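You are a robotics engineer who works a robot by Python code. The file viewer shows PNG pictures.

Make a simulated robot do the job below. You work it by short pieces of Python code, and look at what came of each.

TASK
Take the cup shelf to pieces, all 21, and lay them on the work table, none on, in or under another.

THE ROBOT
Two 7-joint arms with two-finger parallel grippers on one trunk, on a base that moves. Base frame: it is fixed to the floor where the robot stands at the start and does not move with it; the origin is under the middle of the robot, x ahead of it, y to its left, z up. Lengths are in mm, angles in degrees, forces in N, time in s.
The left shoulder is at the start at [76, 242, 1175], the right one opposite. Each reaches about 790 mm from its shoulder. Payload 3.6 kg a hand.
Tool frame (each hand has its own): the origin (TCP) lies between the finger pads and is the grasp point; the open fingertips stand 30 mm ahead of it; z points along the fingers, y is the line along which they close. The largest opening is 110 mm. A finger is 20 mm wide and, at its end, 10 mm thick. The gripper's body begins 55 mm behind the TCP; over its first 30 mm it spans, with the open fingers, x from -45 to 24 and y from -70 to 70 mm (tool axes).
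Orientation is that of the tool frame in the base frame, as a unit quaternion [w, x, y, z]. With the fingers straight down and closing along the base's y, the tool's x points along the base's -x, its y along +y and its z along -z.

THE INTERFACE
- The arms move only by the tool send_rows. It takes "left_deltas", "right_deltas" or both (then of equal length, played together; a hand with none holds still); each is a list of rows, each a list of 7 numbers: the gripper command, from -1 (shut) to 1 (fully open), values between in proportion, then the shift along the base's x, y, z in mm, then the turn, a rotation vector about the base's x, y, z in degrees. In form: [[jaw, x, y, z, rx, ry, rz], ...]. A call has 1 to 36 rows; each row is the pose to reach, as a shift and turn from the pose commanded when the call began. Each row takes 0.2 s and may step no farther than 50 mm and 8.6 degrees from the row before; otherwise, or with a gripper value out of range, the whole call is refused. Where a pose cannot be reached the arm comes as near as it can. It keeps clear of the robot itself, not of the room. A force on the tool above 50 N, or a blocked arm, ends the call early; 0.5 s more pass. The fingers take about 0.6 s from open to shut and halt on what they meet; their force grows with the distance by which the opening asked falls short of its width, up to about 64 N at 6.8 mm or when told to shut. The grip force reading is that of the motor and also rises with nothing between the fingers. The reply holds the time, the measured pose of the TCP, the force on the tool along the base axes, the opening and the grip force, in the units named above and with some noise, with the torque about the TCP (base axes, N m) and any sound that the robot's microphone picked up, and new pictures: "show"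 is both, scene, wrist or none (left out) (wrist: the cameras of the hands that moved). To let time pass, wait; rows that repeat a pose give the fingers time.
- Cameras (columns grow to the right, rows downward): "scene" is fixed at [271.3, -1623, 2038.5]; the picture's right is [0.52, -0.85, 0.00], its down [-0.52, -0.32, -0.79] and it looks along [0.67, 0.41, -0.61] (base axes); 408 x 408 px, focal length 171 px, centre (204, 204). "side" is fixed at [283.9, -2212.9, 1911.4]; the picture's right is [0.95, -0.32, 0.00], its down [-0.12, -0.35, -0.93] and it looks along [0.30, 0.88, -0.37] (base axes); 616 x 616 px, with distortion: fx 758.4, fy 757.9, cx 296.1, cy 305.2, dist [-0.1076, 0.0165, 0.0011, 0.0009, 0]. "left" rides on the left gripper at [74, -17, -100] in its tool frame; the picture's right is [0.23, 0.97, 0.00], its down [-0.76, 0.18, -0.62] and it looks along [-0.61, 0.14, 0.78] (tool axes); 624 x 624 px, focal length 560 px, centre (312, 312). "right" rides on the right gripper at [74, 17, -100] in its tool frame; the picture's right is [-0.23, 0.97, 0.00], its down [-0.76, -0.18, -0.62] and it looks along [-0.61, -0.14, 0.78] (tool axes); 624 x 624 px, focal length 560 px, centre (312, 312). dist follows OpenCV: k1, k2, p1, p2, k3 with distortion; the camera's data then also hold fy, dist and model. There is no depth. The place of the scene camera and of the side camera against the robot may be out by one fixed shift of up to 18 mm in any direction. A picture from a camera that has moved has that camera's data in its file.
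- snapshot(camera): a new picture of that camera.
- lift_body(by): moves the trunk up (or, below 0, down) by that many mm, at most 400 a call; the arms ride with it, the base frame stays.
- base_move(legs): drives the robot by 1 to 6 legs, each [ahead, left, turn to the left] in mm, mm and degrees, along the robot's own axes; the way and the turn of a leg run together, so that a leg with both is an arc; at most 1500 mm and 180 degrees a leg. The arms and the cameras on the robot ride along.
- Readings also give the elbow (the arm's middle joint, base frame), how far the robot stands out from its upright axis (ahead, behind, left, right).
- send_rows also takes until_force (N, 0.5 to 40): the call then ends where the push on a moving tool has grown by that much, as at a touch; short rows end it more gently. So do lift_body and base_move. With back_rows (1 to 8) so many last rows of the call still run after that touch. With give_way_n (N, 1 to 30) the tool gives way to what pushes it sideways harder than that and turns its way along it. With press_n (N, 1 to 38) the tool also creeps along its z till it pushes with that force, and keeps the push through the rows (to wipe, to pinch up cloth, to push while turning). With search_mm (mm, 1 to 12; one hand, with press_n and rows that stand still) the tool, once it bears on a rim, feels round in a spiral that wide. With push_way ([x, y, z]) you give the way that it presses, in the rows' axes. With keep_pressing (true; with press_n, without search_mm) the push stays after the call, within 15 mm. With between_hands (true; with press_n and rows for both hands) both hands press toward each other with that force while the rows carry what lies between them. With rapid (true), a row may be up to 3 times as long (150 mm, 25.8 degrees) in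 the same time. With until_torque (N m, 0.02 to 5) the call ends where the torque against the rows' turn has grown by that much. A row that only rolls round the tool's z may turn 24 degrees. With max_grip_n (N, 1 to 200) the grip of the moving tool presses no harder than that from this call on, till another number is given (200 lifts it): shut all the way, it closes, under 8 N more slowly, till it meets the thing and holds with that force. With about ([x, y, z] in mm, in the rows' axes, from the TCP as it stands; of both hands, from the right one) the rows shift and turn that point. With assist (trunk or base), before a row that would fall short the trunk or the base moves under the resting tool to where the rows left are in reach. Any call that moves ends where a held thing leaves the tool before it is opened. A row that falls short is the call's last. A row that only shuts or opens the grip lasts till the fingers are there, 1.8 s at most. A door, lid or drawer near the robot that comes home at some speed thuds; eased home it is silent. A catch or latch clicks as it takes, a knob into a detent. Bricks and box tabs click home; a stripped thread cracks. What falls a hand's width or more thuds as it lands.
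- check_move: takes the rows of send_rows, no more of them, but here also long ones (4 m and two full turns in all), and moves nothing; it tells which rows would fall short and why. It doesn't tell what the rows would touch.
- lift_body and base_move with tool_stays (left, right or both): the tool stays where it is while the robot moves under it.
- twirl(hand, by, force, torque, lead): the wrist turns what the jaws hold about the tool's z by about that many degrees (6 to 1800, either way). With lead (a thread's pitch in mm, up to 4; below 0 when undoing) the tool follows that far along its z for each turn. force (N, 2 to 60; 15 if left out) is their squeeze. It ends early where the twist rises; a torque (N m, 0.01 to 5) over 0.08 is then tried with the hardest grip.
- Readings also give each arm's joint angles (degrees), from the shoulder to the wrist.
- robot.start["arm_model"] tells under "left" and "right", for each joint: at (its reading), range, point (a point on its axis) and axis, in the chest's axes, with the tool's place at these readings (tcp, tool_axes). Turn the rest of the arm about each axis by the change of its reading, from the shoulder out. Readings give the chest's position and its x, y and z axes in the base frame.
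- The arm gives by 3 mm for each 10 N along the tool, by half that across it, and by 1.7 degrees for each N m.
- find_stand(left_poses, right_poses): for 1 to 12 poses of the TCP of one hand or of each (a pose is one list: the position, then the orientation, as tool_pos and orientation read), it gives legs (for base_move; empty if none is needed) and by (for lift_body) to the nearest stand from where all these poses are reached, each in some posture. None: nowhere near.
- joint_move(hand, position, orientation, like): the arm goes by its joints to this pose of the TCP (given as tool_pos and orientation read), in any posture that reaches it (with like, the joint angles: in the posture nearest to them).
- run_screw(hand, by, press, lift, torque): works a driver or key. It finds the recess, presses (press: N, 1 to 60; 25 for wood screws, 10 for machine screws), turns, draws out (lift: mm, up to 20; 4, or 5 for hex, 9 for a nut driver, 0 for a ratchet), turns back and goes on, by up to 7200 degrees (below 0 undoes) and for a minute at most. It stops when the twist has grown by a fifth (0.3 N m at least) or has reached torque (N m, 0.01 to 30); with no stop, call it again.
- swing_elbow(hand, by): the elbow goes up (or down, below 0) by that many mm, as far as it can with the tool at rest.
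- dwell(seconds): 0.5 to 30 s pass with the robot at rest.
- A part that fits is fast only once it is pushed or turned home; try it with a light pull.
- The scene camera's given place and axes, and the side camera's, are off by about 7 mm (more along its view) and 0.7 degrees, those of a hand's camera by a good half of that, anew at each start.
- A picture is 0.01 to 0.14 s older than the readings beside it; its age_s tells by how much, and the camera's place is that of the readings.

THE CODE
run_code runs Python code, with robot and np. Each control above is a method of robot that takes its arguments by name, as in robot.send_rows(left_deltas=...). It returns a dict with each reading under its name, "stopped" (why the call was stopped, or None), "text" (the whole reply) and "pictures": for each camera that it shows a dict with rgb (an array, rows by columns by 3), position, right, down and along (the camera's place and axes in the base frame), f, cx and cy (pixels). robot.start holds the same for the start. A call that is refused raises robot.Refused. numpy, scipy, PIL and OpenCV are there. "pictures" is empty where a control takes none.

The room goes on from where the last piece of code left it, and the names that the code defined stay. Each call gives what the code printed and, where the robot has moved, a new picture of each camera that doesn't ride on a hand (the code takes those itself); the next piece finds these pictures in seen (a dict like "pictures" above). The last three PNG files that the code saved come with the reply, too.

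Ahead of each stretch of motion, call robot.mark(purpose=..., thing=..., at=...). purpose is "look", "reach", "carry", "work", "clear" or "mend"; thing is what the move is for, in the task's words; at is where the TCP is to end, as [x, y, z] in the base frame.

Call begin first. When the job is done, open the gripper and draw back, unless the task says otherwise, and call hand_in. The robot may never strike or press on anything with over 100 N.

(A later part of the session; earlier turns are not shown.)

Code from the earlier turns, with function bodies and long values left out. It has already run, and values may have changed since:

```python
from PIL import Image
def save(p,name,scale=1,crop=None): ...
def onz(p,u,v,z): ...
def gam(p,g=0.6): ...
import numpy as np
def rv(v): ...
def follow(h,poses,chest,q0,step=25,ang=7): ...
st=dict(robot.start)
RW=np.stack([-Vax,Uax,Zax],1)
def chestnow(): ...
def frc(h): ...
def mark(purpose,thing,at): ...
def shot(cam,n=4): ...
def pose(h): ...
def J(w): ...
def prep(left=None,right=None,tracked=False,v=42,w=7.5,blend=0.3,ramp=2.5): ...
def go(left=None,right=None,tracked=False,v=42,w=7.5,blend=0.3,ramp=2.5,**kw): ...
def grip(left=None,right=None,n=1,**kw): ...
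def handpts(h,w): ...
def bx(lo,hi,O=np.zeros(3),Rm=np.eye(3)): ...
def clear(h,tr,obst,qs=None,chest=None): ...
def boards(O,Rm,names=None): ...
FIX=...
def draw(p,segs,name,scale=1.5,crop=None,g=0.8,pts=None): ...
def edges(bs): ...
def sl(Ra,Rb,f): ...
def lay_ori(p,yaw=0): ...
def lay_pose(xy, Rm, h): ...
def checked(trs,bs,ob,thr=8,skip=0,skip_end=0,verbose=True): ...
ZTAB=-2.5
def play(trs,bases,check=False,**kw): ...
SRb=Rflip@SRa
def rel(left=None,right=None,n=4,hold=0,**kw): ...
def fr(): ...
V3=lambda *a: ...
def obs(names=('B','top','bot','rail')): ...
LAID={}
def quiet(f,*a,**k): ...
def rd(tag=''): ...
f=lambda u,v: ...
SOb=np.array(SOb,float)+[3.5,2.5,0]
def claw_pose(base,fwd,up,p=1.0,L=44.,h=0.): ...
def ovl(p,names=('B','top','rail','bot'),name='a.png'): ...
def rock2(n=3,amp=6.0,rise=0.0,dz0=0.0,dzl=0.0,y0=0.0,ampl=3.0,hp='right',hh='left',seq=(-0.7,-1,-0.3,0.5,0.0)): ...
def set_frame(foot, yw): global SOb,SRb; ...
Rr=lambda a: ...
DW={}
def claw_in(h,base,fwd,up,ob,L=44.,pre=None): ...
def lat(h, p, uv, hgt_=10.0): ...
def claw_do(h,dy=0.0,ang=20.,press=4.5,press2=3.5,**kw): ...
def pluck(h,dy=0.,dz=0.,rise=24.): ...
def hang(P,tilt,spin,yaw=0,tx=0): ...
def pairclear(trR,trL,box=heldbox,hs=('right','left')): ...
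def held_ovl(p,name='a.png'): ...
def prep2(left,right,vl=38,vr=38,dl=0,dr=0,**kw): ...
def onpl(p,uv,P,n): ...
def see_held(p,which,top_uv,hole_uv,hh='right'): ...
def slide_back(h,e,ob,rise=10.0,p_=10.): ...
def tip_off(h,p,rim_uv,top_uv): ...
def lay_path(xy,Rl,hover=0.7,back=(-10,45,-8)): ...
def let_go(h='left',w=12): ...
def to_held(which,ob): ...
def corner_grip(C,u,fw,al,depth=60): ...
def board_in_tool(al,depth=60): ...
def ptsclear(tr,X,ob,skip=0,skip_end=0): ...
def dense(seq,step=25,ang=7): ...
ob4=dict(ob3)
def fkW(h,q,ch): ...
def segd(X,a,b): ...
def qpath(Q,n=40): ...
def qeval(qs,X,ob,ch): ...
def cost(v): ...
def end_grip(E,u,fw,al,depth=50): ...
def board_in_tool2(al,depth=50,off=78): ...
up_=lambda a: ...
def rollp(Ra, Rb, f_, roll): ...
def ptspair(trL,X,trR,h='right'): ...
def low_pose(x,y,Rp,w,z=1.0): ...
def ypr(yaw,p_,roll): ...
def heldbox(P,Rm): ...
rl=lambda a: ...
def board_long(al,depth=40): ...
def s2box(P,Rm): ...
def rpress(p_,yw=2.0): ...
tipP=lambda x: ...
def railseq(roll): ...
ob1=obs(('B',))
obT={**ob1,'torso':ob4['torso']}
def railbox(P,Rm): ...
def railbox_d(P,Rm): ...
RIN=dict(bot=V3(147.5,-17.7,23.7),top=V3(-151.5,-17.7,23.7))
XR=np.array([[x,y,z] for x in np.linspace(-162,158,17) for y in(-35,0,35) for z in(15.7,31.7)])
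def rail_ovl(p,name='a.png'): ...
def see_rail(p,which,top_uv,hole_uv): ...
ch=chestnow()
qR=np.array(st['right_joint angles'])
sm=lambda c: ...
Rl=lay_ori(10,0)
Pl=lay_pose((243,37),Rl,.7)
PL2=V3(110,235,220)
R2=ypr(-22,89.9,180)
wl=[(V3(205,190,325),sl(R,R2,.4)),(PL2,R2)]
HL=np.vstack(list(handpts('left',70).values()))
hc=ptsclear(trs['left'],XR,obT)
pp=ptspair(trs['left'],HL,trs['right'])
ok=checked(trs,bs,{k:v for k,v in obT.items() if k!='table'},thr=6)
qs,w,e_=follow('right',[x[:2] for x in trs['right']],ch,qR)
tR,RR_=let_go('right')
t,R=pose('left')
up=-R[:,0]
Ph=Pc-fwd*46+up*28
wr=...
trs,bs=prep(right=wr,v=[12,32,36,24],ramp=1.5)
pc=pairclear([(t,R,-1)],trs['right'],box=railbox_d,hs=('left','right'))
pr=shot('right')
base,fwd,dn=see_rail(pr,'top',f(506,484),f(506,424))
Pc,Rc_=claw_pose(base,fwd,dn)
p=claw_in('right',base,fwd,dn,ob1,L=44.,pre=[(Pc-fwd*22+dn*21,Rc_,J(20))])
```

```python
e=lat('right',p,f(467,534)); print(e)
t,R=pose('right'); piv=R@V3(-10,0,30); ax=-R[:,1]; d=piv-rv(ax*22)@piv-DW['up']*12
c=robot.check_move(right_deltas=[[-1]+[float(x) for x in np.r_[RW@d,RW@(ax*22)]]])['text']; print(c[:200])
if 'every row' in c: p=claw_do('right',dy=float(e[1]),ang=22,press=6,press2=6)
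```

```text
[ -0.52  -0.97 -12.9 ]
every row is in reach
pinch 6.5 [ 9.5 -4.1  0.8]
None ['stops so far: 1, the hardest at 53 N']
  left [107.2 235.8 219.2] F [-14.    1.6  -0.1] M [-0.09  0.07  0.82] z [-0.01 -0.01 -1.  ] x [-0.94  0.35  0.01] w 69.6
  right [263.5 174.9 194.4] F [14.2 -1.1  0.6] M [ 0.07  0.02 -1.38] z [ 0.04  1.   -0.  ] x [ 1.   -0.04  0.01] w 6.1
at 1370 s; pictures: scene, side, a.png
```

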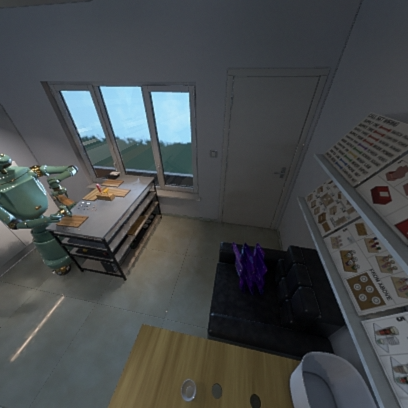

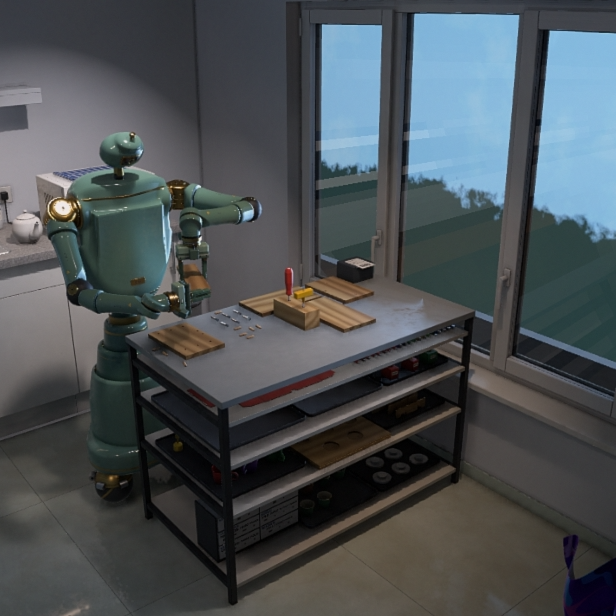

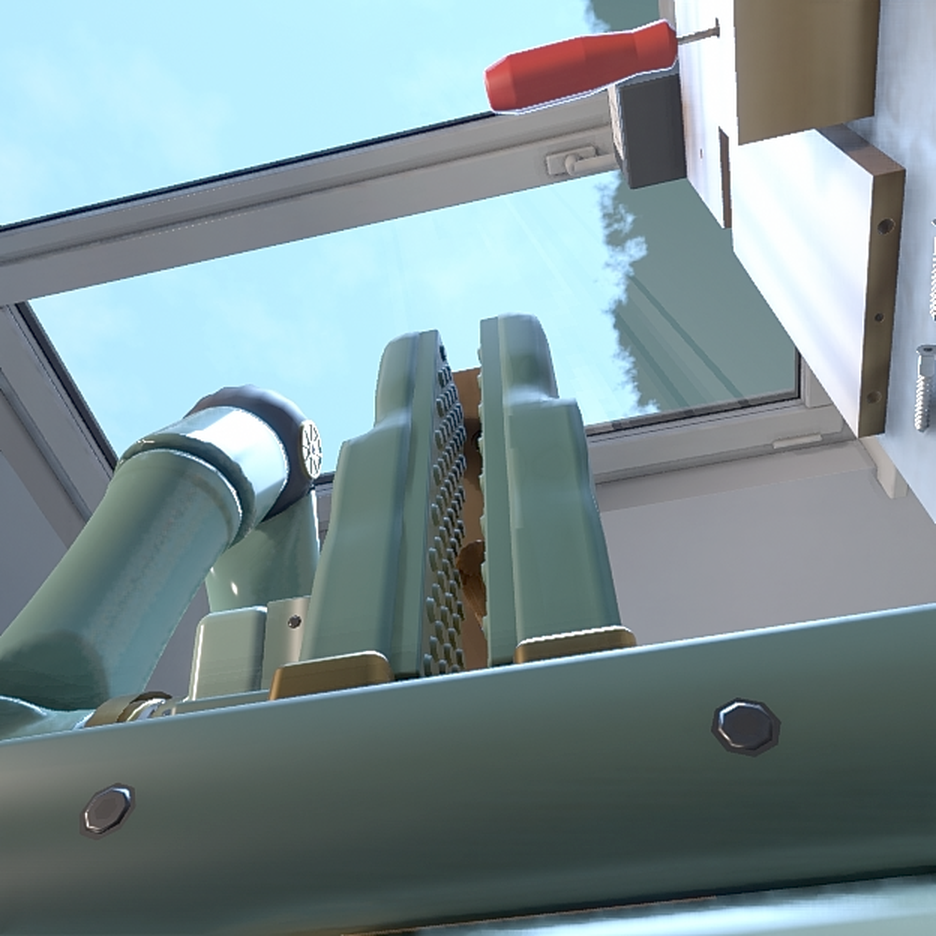

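```python
p=slide_back('right',e,ob1,rise=14); fr()
```

```text
err [ 0.9 -1.8 -0.7] [-0.9  0.7  0. ]
  left [111.9 235.2 218. ] F [-0.2 -0.  -2.4] M [ 0.03 -0.04 -0.01] z [ 0. -0. -1.] x [-0.93  0.37 -0.  ] w 69.6
  right [252.  135.4 196.3] F [-0.9  0.7  0. ] M [ 0.01 -0.03  0.  ] z [ 0.21  0.98 -0.01] x [ 0.98 -0.21  0.01] w 15.9
at 1372 s; pictures: scene, side, a.png
```

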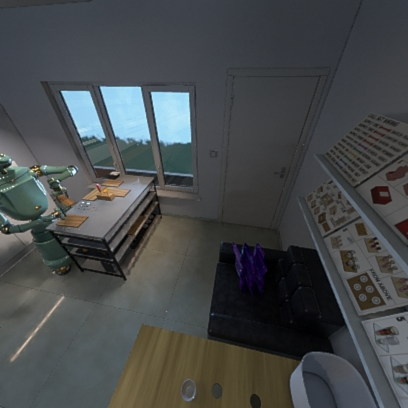

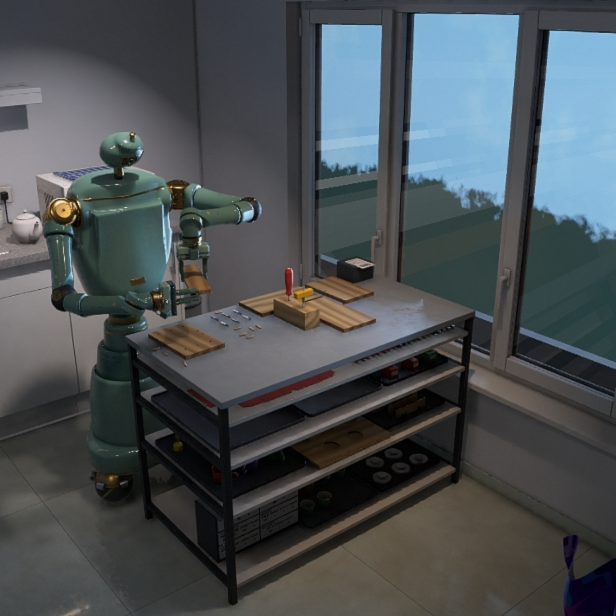

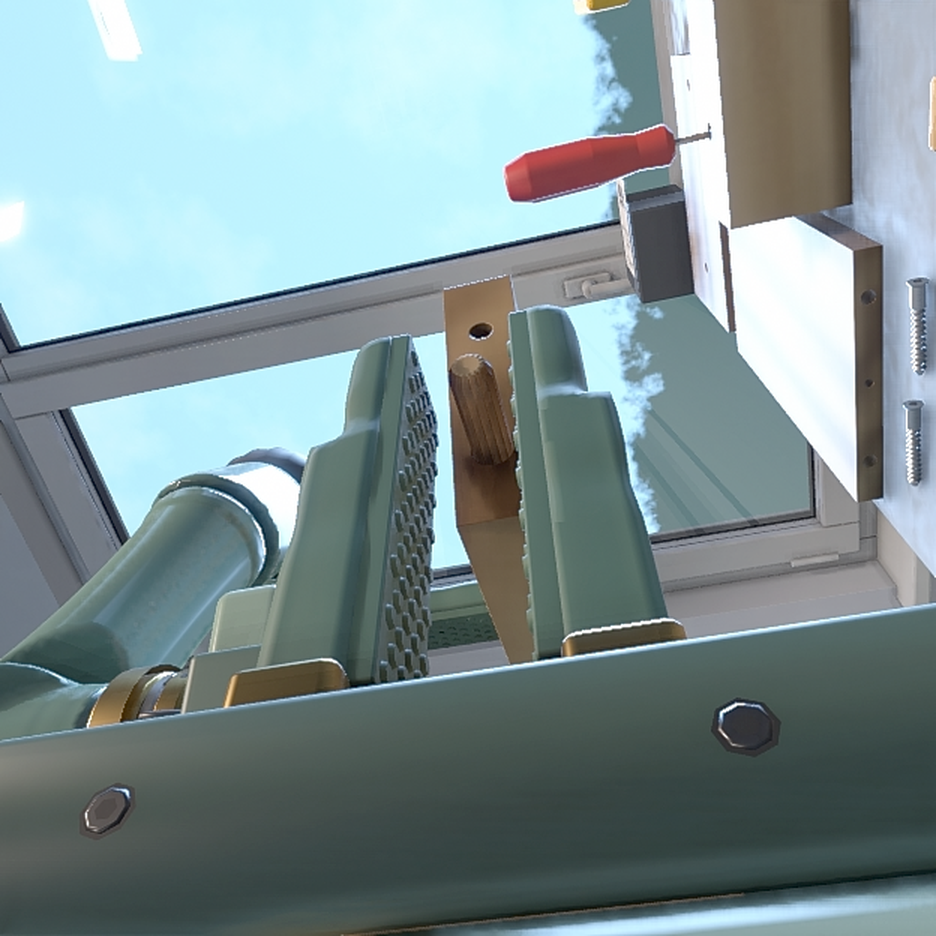

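```python
e2=tip_off('right',p,f(495,464),f(467,365))
ok=pluck('right',dy=float(e2[1]),dz=float(e2[2]-25.5),rise=30); fr()
p=shot('right'); save(gam(p,.7),'a.png',1.5); pl=shot('left'); ovl(pl,('B',),'b.png'); ps=shot('side'); save(gam(ps,.8),'c.png',4,crop=(115,270,345,400))
```

```text
proud 21.6 1.0 [-3.5  0.4 23.8]
pinch 5.8 [1.8 0.4 0.2]
out None 5.8 [ 0.5 -0.3  0.3]
  left [112.  235.5 217.9] F [ 1.3 -0.3 -1.3] M [-0.02  0.01  0.03] z [ 0. -0. -1.] x [-0.93  0.37 -0.  ] w 69.6
  right [278.8 123.9 196.7] F [ 0.5 -0.3  0.3] M [-0.01 -0.01  0.  ] z [ 0.2   0.98 -0.01] x [ 0.98 -0.2   0.01] w 5.8
at 1374 s; pictures: scene, side, a.png, b.png, c.png
```

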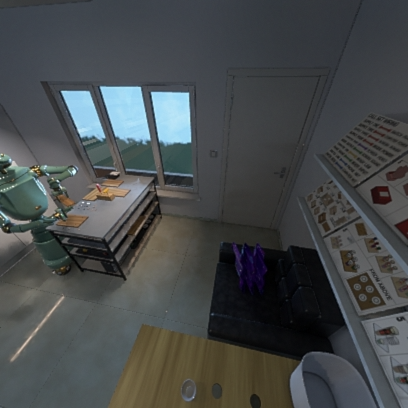

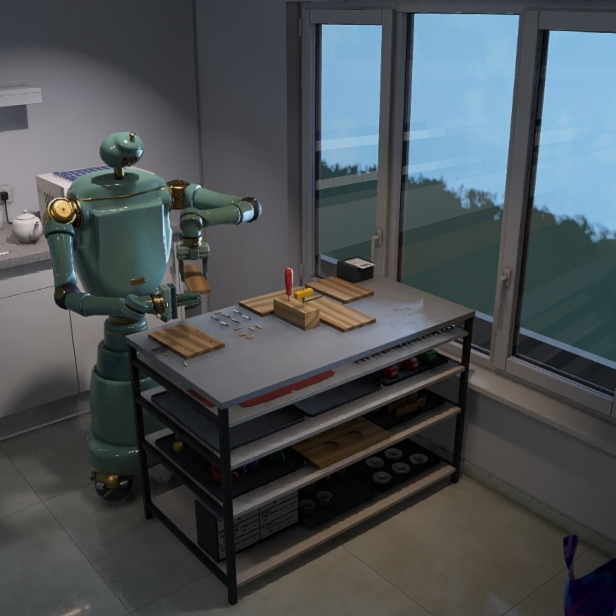

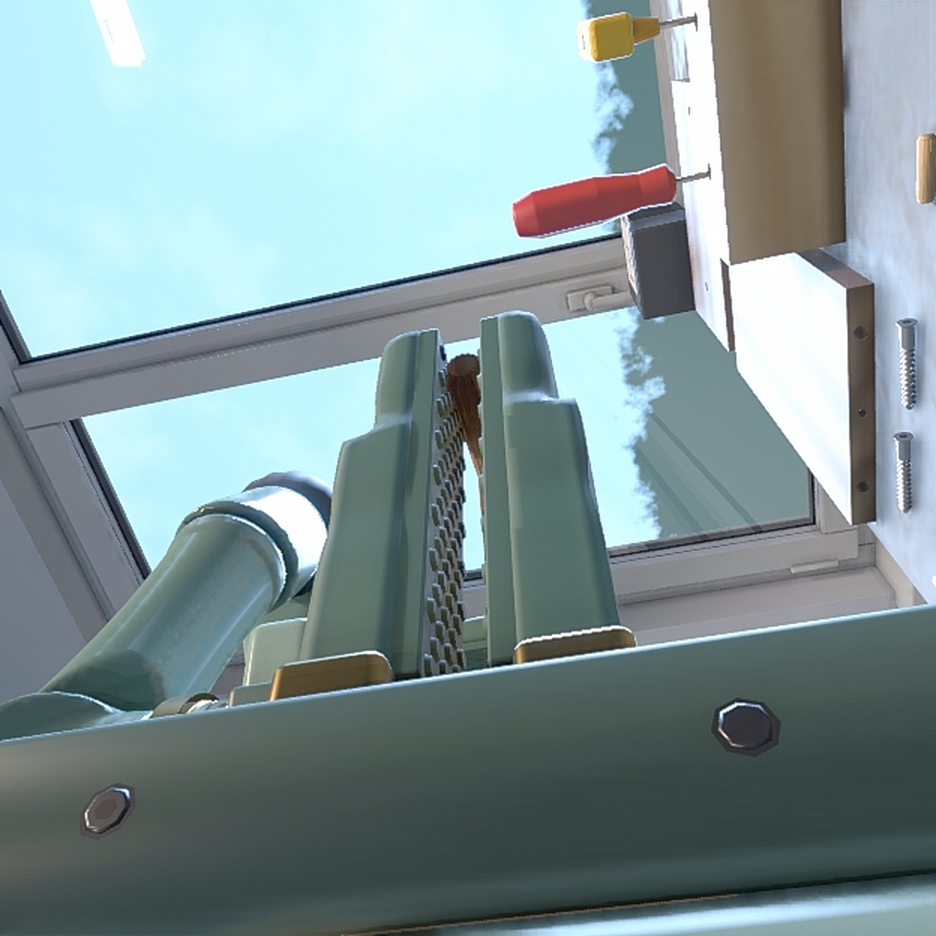

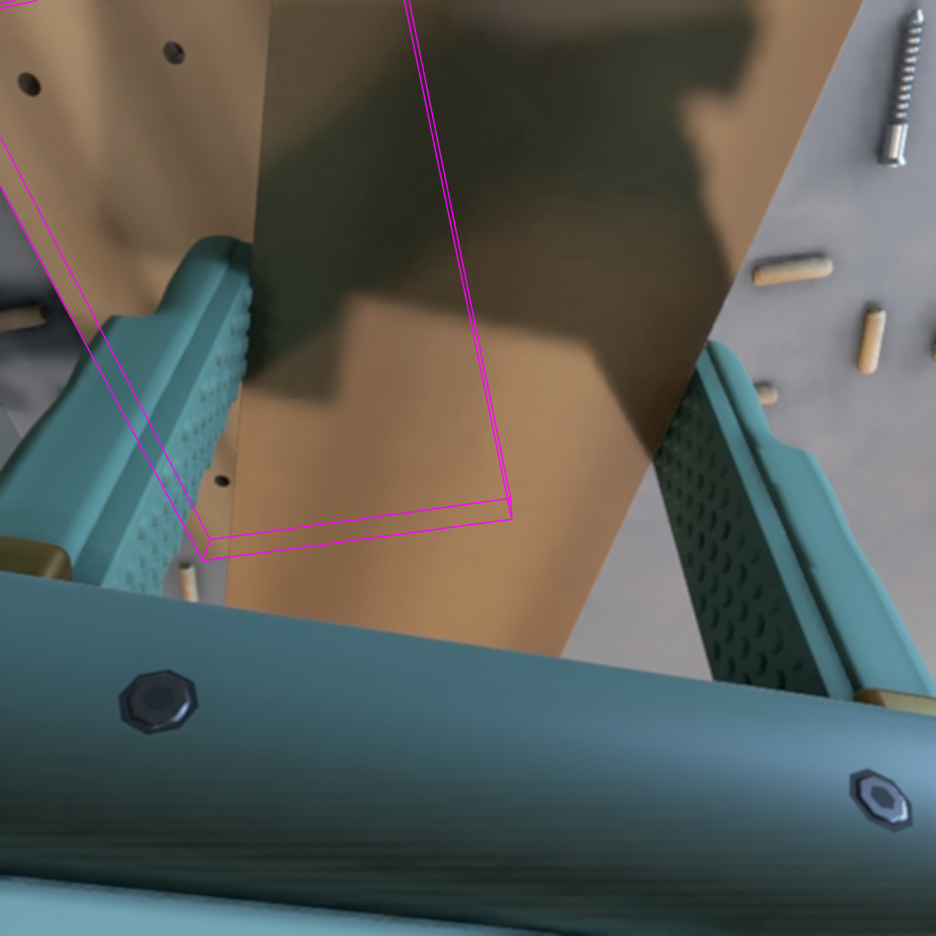

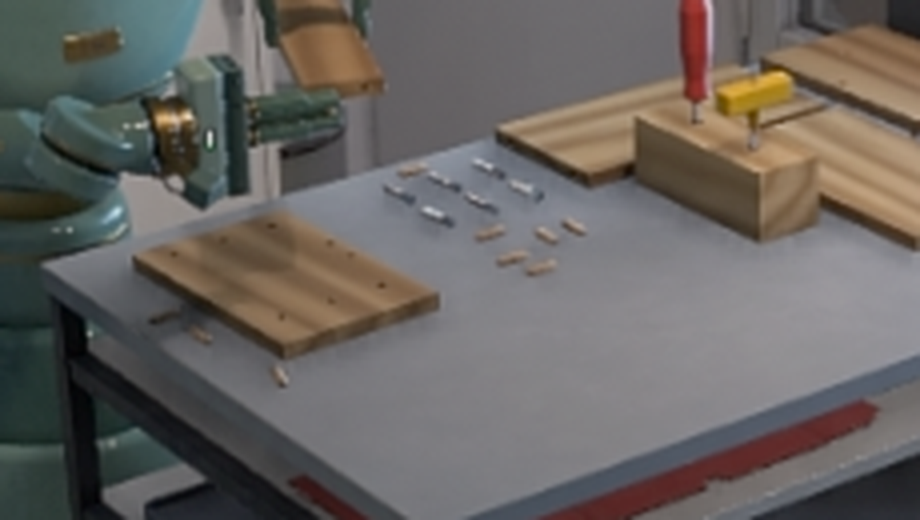

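```python
g=lambda u,v:(115+u/4-.5,270+v/4-.5)
for n,u,z in(('B nl',(134,257),13),('B bl',(277,213),13),('B br',(439,293),13),('B nr',(283,345),13),('s1a',(385,187),0),('s1b',(414,200),0),('s2a',(420,208),0),('s2b',(454,222),0),('d7a',(477,236),1),('d7b',(505,230),1),('d5a',(497,262),1),('d6a',(527,271),1),('d8a',(398,175),1),('dR',(150,321),1),('dR',(180,313),1),('d9',(192,328),1),('d9',(212,340),1),('dR2',(275,367),1),('dR2',(286,385),1),('corner',(42,265),-2.5)):
    print(n,onz(ps,*g(*u),z).round(0))
print('left cam: d7',onz(pl,*f(752,278),1.5).round(0),onz(pl,*f(832,265),1.5).round(0),'screw',onz(pl,*f(920,10),1).round(0),onz(pl,*f(892,165),1).round(0),'dR2',onz(pl,*f(187,565),1.5).round(0),'B holes',onz(pl,*f(29,84),13).round(0),onz(pl,*f(174,52),13).round(0))
```

```text
B nl [66. 59. 13.]
B bl [ 59. 212.  13.]
B br [305. 231.  13.]
B nr [312.  70.  13.]
s1a [ 41. 340.   0.]
s1b [ 86. 344.   0.]
s2a [106. 338.   0.]
s2b [155. 345.   0.]
d7a [198. 342.   1.]
d7b [202. 370.   1.]
d5a [258. 323.   1.]
d6a [292. 332.   1.]
d8a [ 25. 365.   1.]
dR [174.  17.   1.]
dR [176.  45.   1.]
d9 [210.  39.   1.]
d9 [242.  40.   1.]
dR2 [322.  56.   1.]
dR2 [358.  45.   1.]
corner [-3.  1. -2.]
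left cam: d7 [206. 336.   2.] [205. 368.   2.] screw [116. 386.   1.] [167. 385.   1.] dR2 [331.  51.   2.] B holes [92. 87. 13.] [ 89. 140.  13.]
at 1374 s; pictures: none, as the robot has not moved
```

```python
bB=boards(SOb,SRb)['B']; print([ (bB[0]+bB[1]@(bB[2]*V3(a,b,c))).round(0).tolist() for a in(-1,1) for b in(1,) for c in(-1,1)])
ch=chestnow(); t,R=pose('left'); tR,RR_=pose('right')
LAID.pop('dowels',None); LAID['d56']=bx([258,321,-3],[306,356,6]); LAID['d34']=bx([224,382,-3],[260,426,6]); ob1=obs(('B',)); ob1['screws']=bx([44,335,-3],[178,450,8]); obT={**ob1,'torso':ob4['torso']}
Rl=lay_ori(10,0); Pl=lay_pose((125,35),Rl,.5)
Rr=ypr(0.8,89.99,180); Prl=V3(163,276.5,ZTAB+31.7)
wr=[(tR+[-6,-45,-6],sl(RR_,Rl,.2)),(V3(175,40,125),sl(RR_,Rl,.8)),(Pl+[0,0,42],Rl),(Pl+[0,0,8],Rl),(Pl,Rl)]
wl=[(V3(140,268,170),sl(R,Rr,.7)),(Prl+[0,0,75],Rr),(Prl+[0,0,22],Rr)]
trs,bs=prep2(wl,wr,vl=[20,24,14],vr=[26,34,28,16,5],dl=2)
XR0=XR[np.abs(XR[:,0]+2)<=151]; XR0=np.array([[x,y,z] for x in np.linspace(-151.5,147.5,31) for y in(-35,0,35) for z in(15.7,31.7)])
pc=pairclear(trs['left'],trs['right'],box=railbox,hs=('left','right')); hc=ptsclear(trs['left'],XR0,obT); pp=ptspair(trs['left'],HL,trs['right']); print(pc,hc,pp)
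print('final',ptsclear([(Prl,Rr,0)],XR0,obT),clear('left',[(Prl,Rr,J(76))],obT))
ok=checked(trs,bs,{k:v for k,v in obT.items() if k!='table'},thr=6)
mark('carry','rail',Prl)
if ok and pc[0]>12 and pp[0]>25: play(trs,bs)
t,R=pose('right'); print(t+R@[10,0,30]); fr(); p=shot('right'); save(gam(p,.7),'a.png',1.5); pl=shot('left'); draw(pl,edges([bB,railbox(Prl,Rr)]),'b.png')
```

```text
[[70.0, 58.0, 12.0], [319.0, 67.0, 12.0], [64.0, 217.0, 12.0], [313.0, 226.0, 12.0]]
(31.3, 'finger', 0) [('d56', (15.5, 18)), ('B', (19.5, 18)), ('table', (20.2, 18)), ('screws', (26.0, 13)), ('dowel7', (26.6, 13)), ('dowel8', (54.0, 18)), ('d34', (70.5, 13)), ('torso', (71.0, 1))] (101.2, 15)
final [('table', (-1.8, 0)), ('d56', (7.5, 0)), ('B', (18.0, 0)), ('dowel7', (22.9, 0)), ('screws', (23.3, 0)), ('dowel8', (52.3, 0)), ('d34', (69.2, 0))] [(('finger', 'table'), -0.1, 0), (('finger', 'B'), 7.8, 0), (('finger', 'screws'), 10.4, 0), (('finger', 'dowel7'), 29.5, 0)]
left 19 margin 24 err 0.0 [  66.   35.  -84.  100.   95. -101.   97.] [(('finger', 'B'), 46.7, 13), (('finger', 'screws'), 50.1, 13), (('finger', 'dowel7'), 57.5, 13)]
right 19 margin 38 err 0.0 [  82.   23. -109.   93. -119.   82.   48.] [(('finger', 'B'), 14.7, 16), (('finger', 'dowelR'), 35.9, 18)]
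[134.22  35.64  -2.25]
  left [163.3 276.9  50.5] F [ 0.5  0.2 -2.6] M [-0.01  0.06  0.01] z [-0.01 -0.   -1.  ] x [-1.   -0.01  0.01] w 69.6
  right [130.5  33.9  29.3] F [-0.3 -0.4  0.5] M [-0.   -0.01  0.01] z [-0.17  0.   -0.98] x [ 0.98  0.01 -0.17] w 5.8
at 1378 s; pictures: scene, side, a.png, b.png
```

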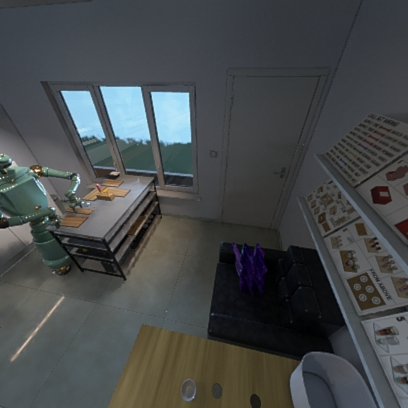

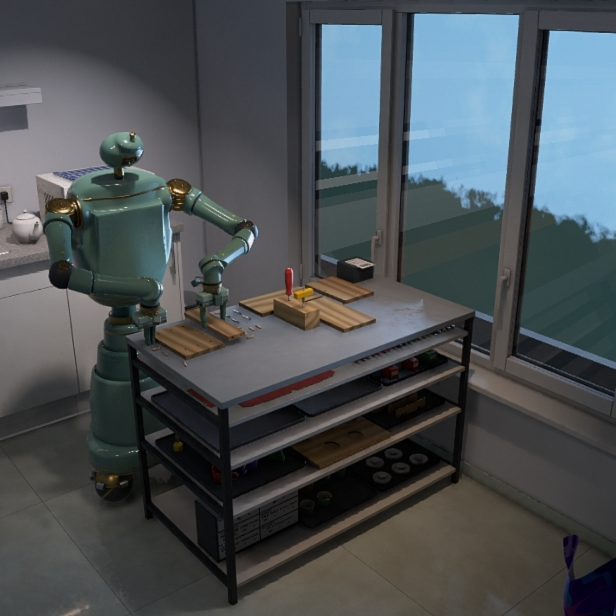

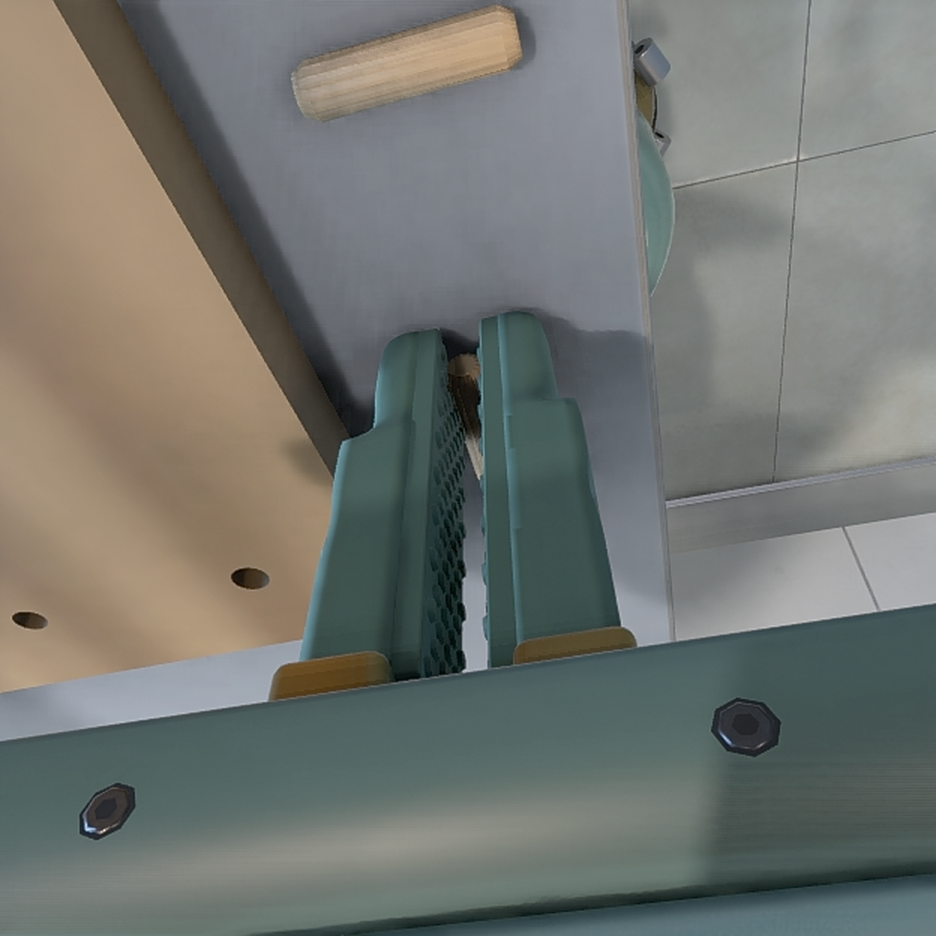

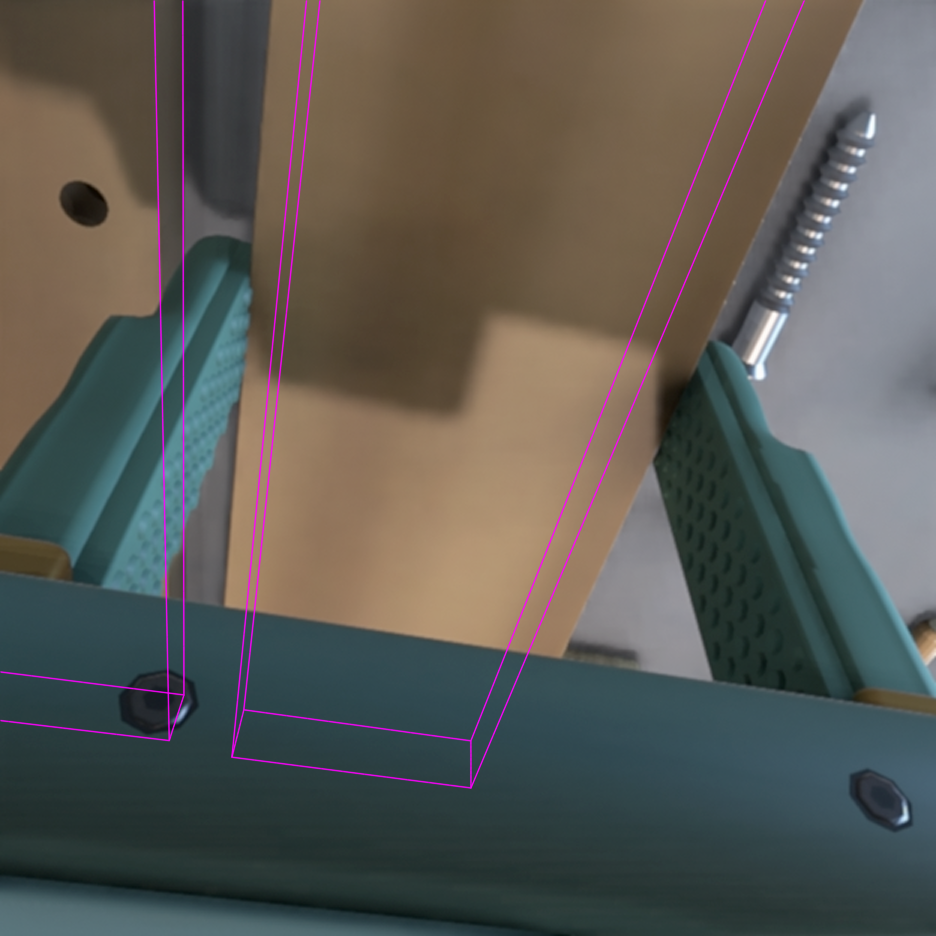

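```python
t,R=pose('left'); mark('carry','rail',V3(163,274,29))
r=go([(V3(163,274.3,37),Rr),(V3(163,274.3,24),Rr)],v=[4.5,2.4],ramp=1,until_force=4.0); fr()
pl=shot('left'); draw(pl,edges([bB]),'a.png')
```

```text
STOP: stopped in row 9 (left hand): the force on the tool changed by as much as was asked; the commanded pose now lies on the row's line, as far along as the tool got
  left [164.6 275.7  30.2] F [ 0.4 -0.5 -1.8] M [-0.04  0.22  0.02] z [-0. -0. -1.] x [-1.   -0.02  0.  ] w 69.6
  right [130.3  33.9  29.4] F [-0.4  0.   0.9] M [ 0.03  0.02 -0.01] z [-0.17  0.   -0.98] x [ 0.98  0.01 -0.17] w 5.8
at 1380 s; pictures: scene, side, a.png
```

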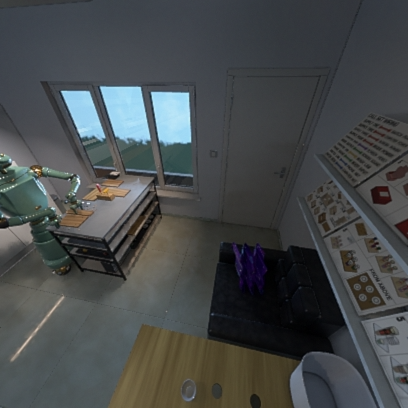

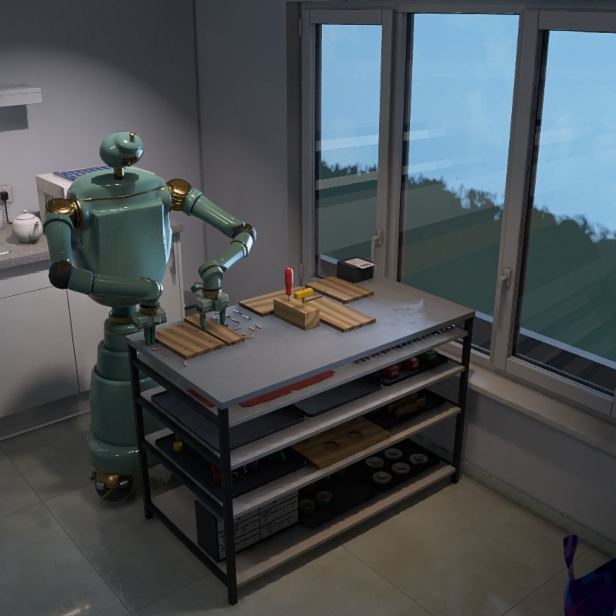

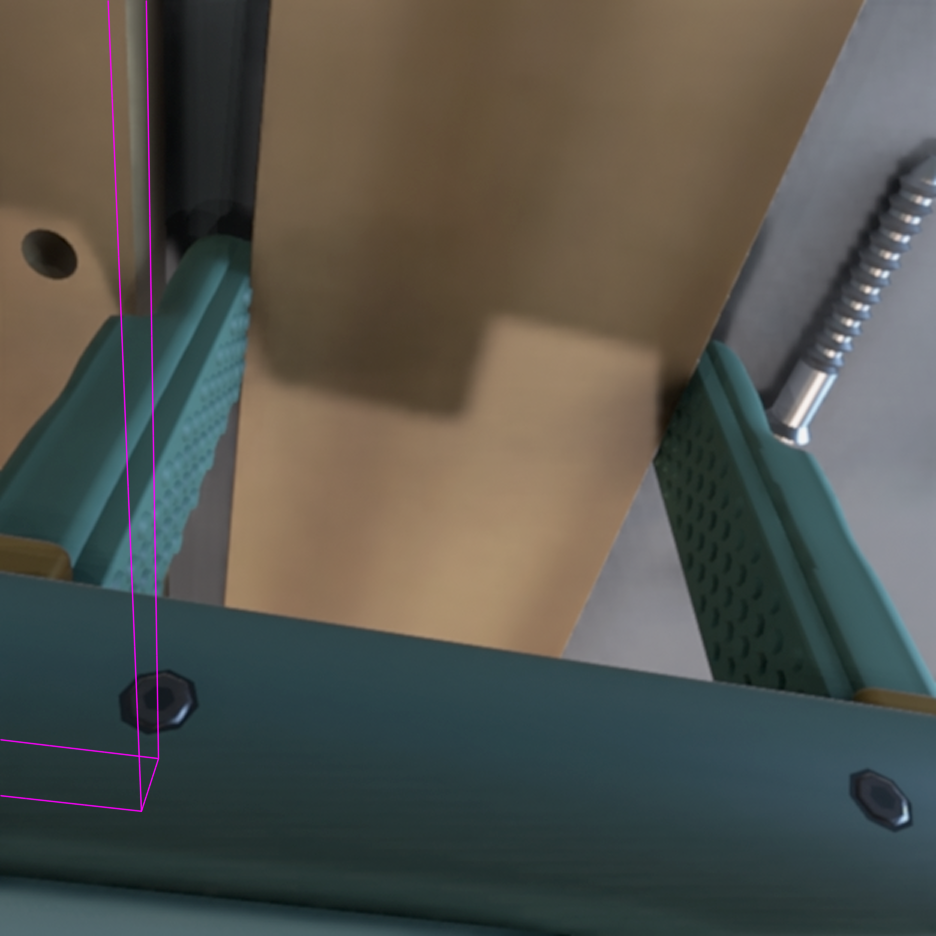

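```python
quiet(rel,left=[0,0,-1.3],n=1); print(frc('left'))
t,R=pose('left'); tR,RR_=pose('right'); PLe=V3(90,340,270); PRe=V3(70,-30,260)
mark('clear','rail',PLe); grip(left=J(75),right=J(12),n=1); print(st['left_gripper_width'],st['right_gripper_width'],frc('left'),frc('right'))
t,R=pose('left'); tR,RR_=pose('right')
wl=[(t+[0,0,10],R,J(75)),(t+[0,0,55],R,J(80)),(PLe,R,1.0)]
wr=[(tR+[0,0,9],RR_,J(15)),(tR+[0,0,55],RR_,J(24)),(PRe,RR_,1.0)]
trs,bs=prep2(wl,wr,vl=[12,30,38],vr=[12,30,38])
print(ptspair(trs['left'],np.vstack(list(handpts('left',110).values())),trs['right']))
if checked(trs,bs,{k:v for k,v in obT.items() if k!='table'},thr=5): play(trs,bs)
fr(); pl=shot('left'); save(gam(pl,.7),'a.png',1.5); pr=shot('right'); save(gam(pr,.7),'b.png',1.5); ps=shot('side',8); save(gam(ps,.8),'c.png',4,crop=(115,235,400,400))
```

```text
[-0.34  0.23  1.7 ]
74.3 11.9 [ 0.12 -0.26 -0.5 ] [ 0.35  0.09 -0.4 ]
(99.9, 0)
left 10 margin 15 err 0.0 [ 108.   55.  -95.  129.  133. -109.  110.] [(('finger', 'B'), 7.4, 0), (('finger', 'screws'), 11.9, 0), (('finger', 'dowel7'), 31.7, 0)]
right 10 margin 19 err 0.0 [ 109.   44.  -99.  125. -106.  104.   46.] [(('finger', 'B'), 7.8, 0), (('finger', 'dowelR'), 37.0, 0)]
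  left [ 89.8 340.  267.9] F [ 0.6 -0.5  0. ] M [0.   0.01 0.01] z [-0.  0. -1.] x [-1.   -0.02  0.  ] w 108.4
  right [ 70.8 -31.9 258.9] F [ 0.9 -0.  -0.1] M [ 0.02 -0.02  0.02] z [-0.17  0.   -0.98] x [ 0.98  0.01 -0.17] w 109.8
at 1384 s; pictures: scene, side, a.png, b.png, c.png
```

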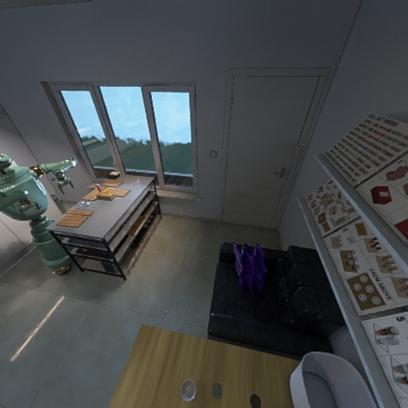

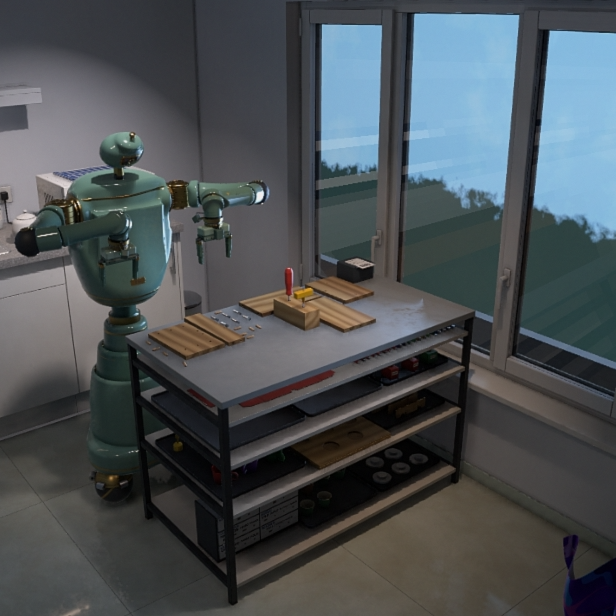

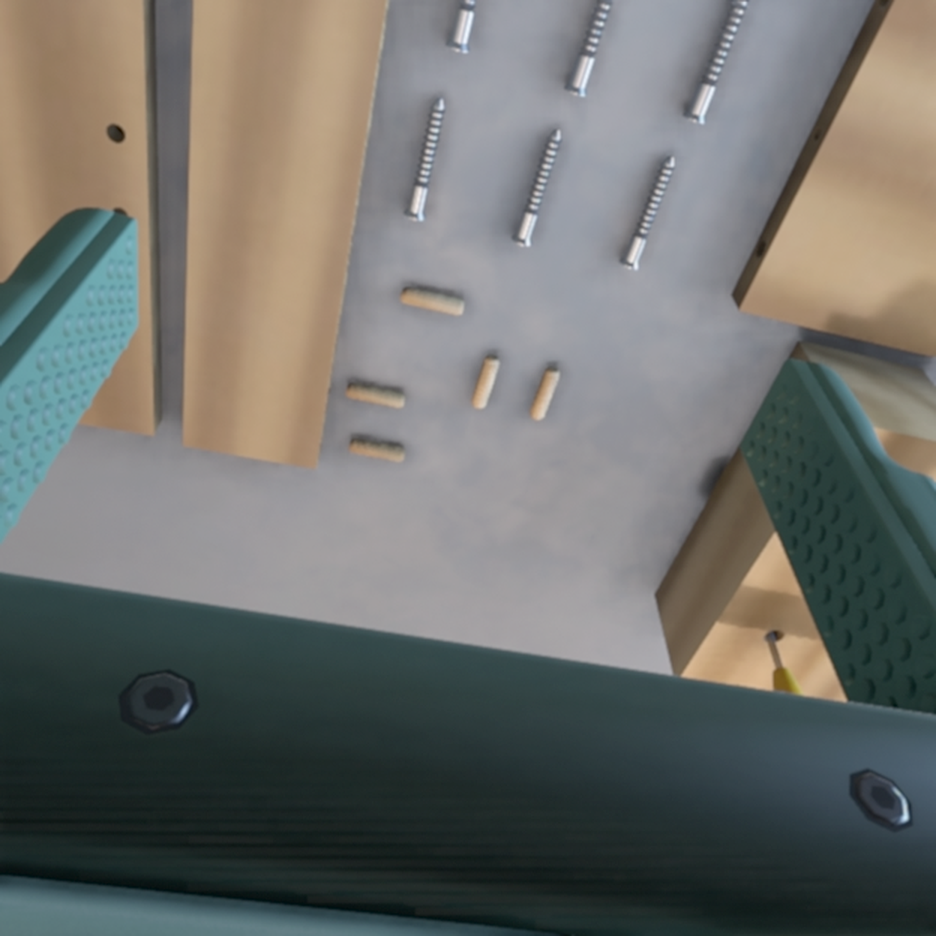

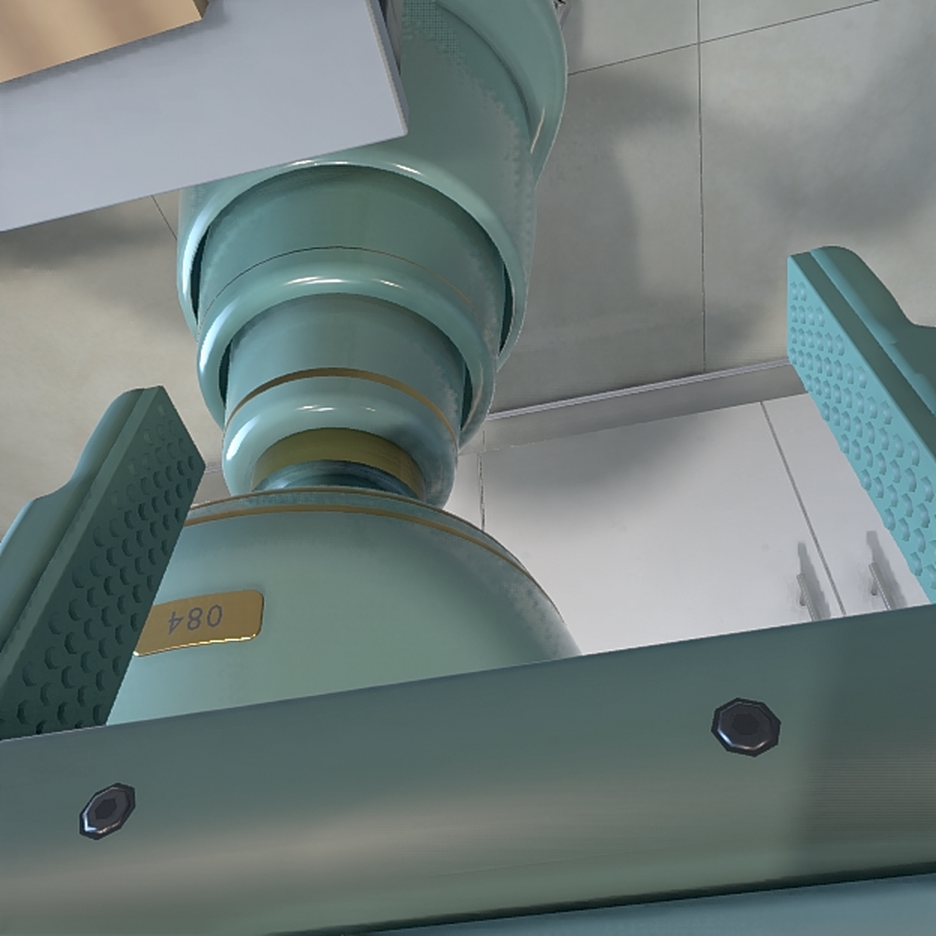

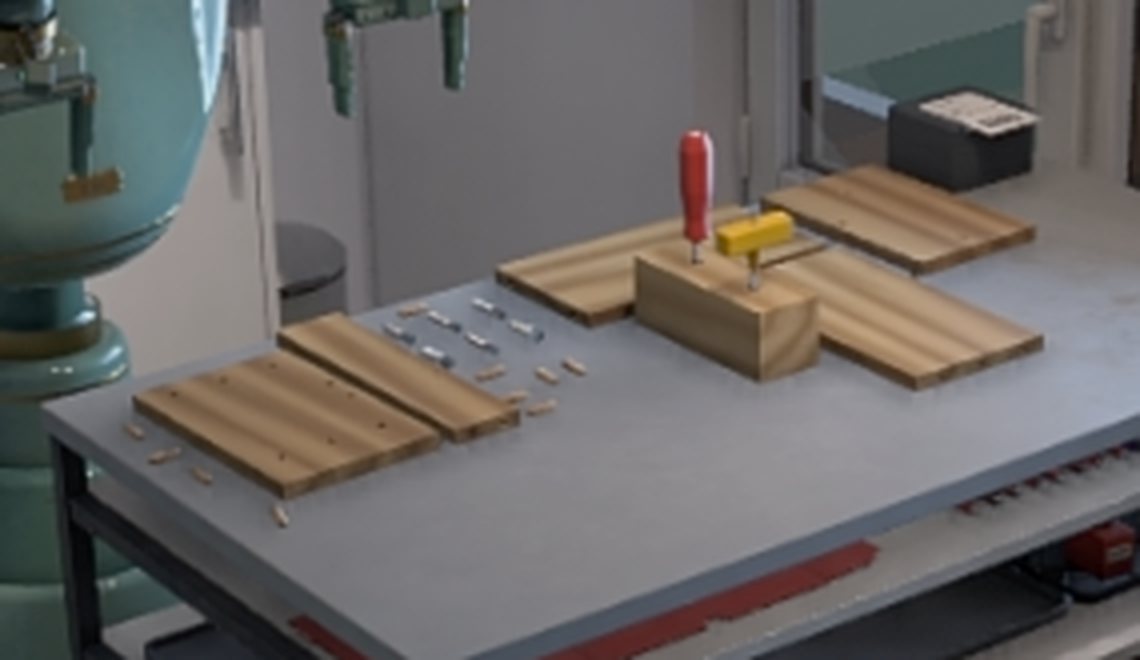

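```python
p0=robot.start['pictures']['side']
def cr_(p,box,s): return np.array(Image.fromarray(gam({'rgb':p['rgb']},.8)['rgb']).crop(box).resize(((box[2]-box[0])*s,(box[3]-box[1])*s),Image.LANCZOS))
box=(230,240,400,345)
Image.fromarray(np.vstack([cr_(p0,box,6),cr_(ps,box,6)])).save('a.png')
box=(60,220,500,616)
Image.fromarray(np.hstack([cr_(p0,box,2),cr_(ps,box,2)])).save('b.png')
draw(ps,edges([LAID['S1'],LAID['S2'],FIX['block']]),'c.png',scale=7,crop=(230,260,390,345))
```

```text
at 1384 s; pictures: a.png, b.png, c.png
```

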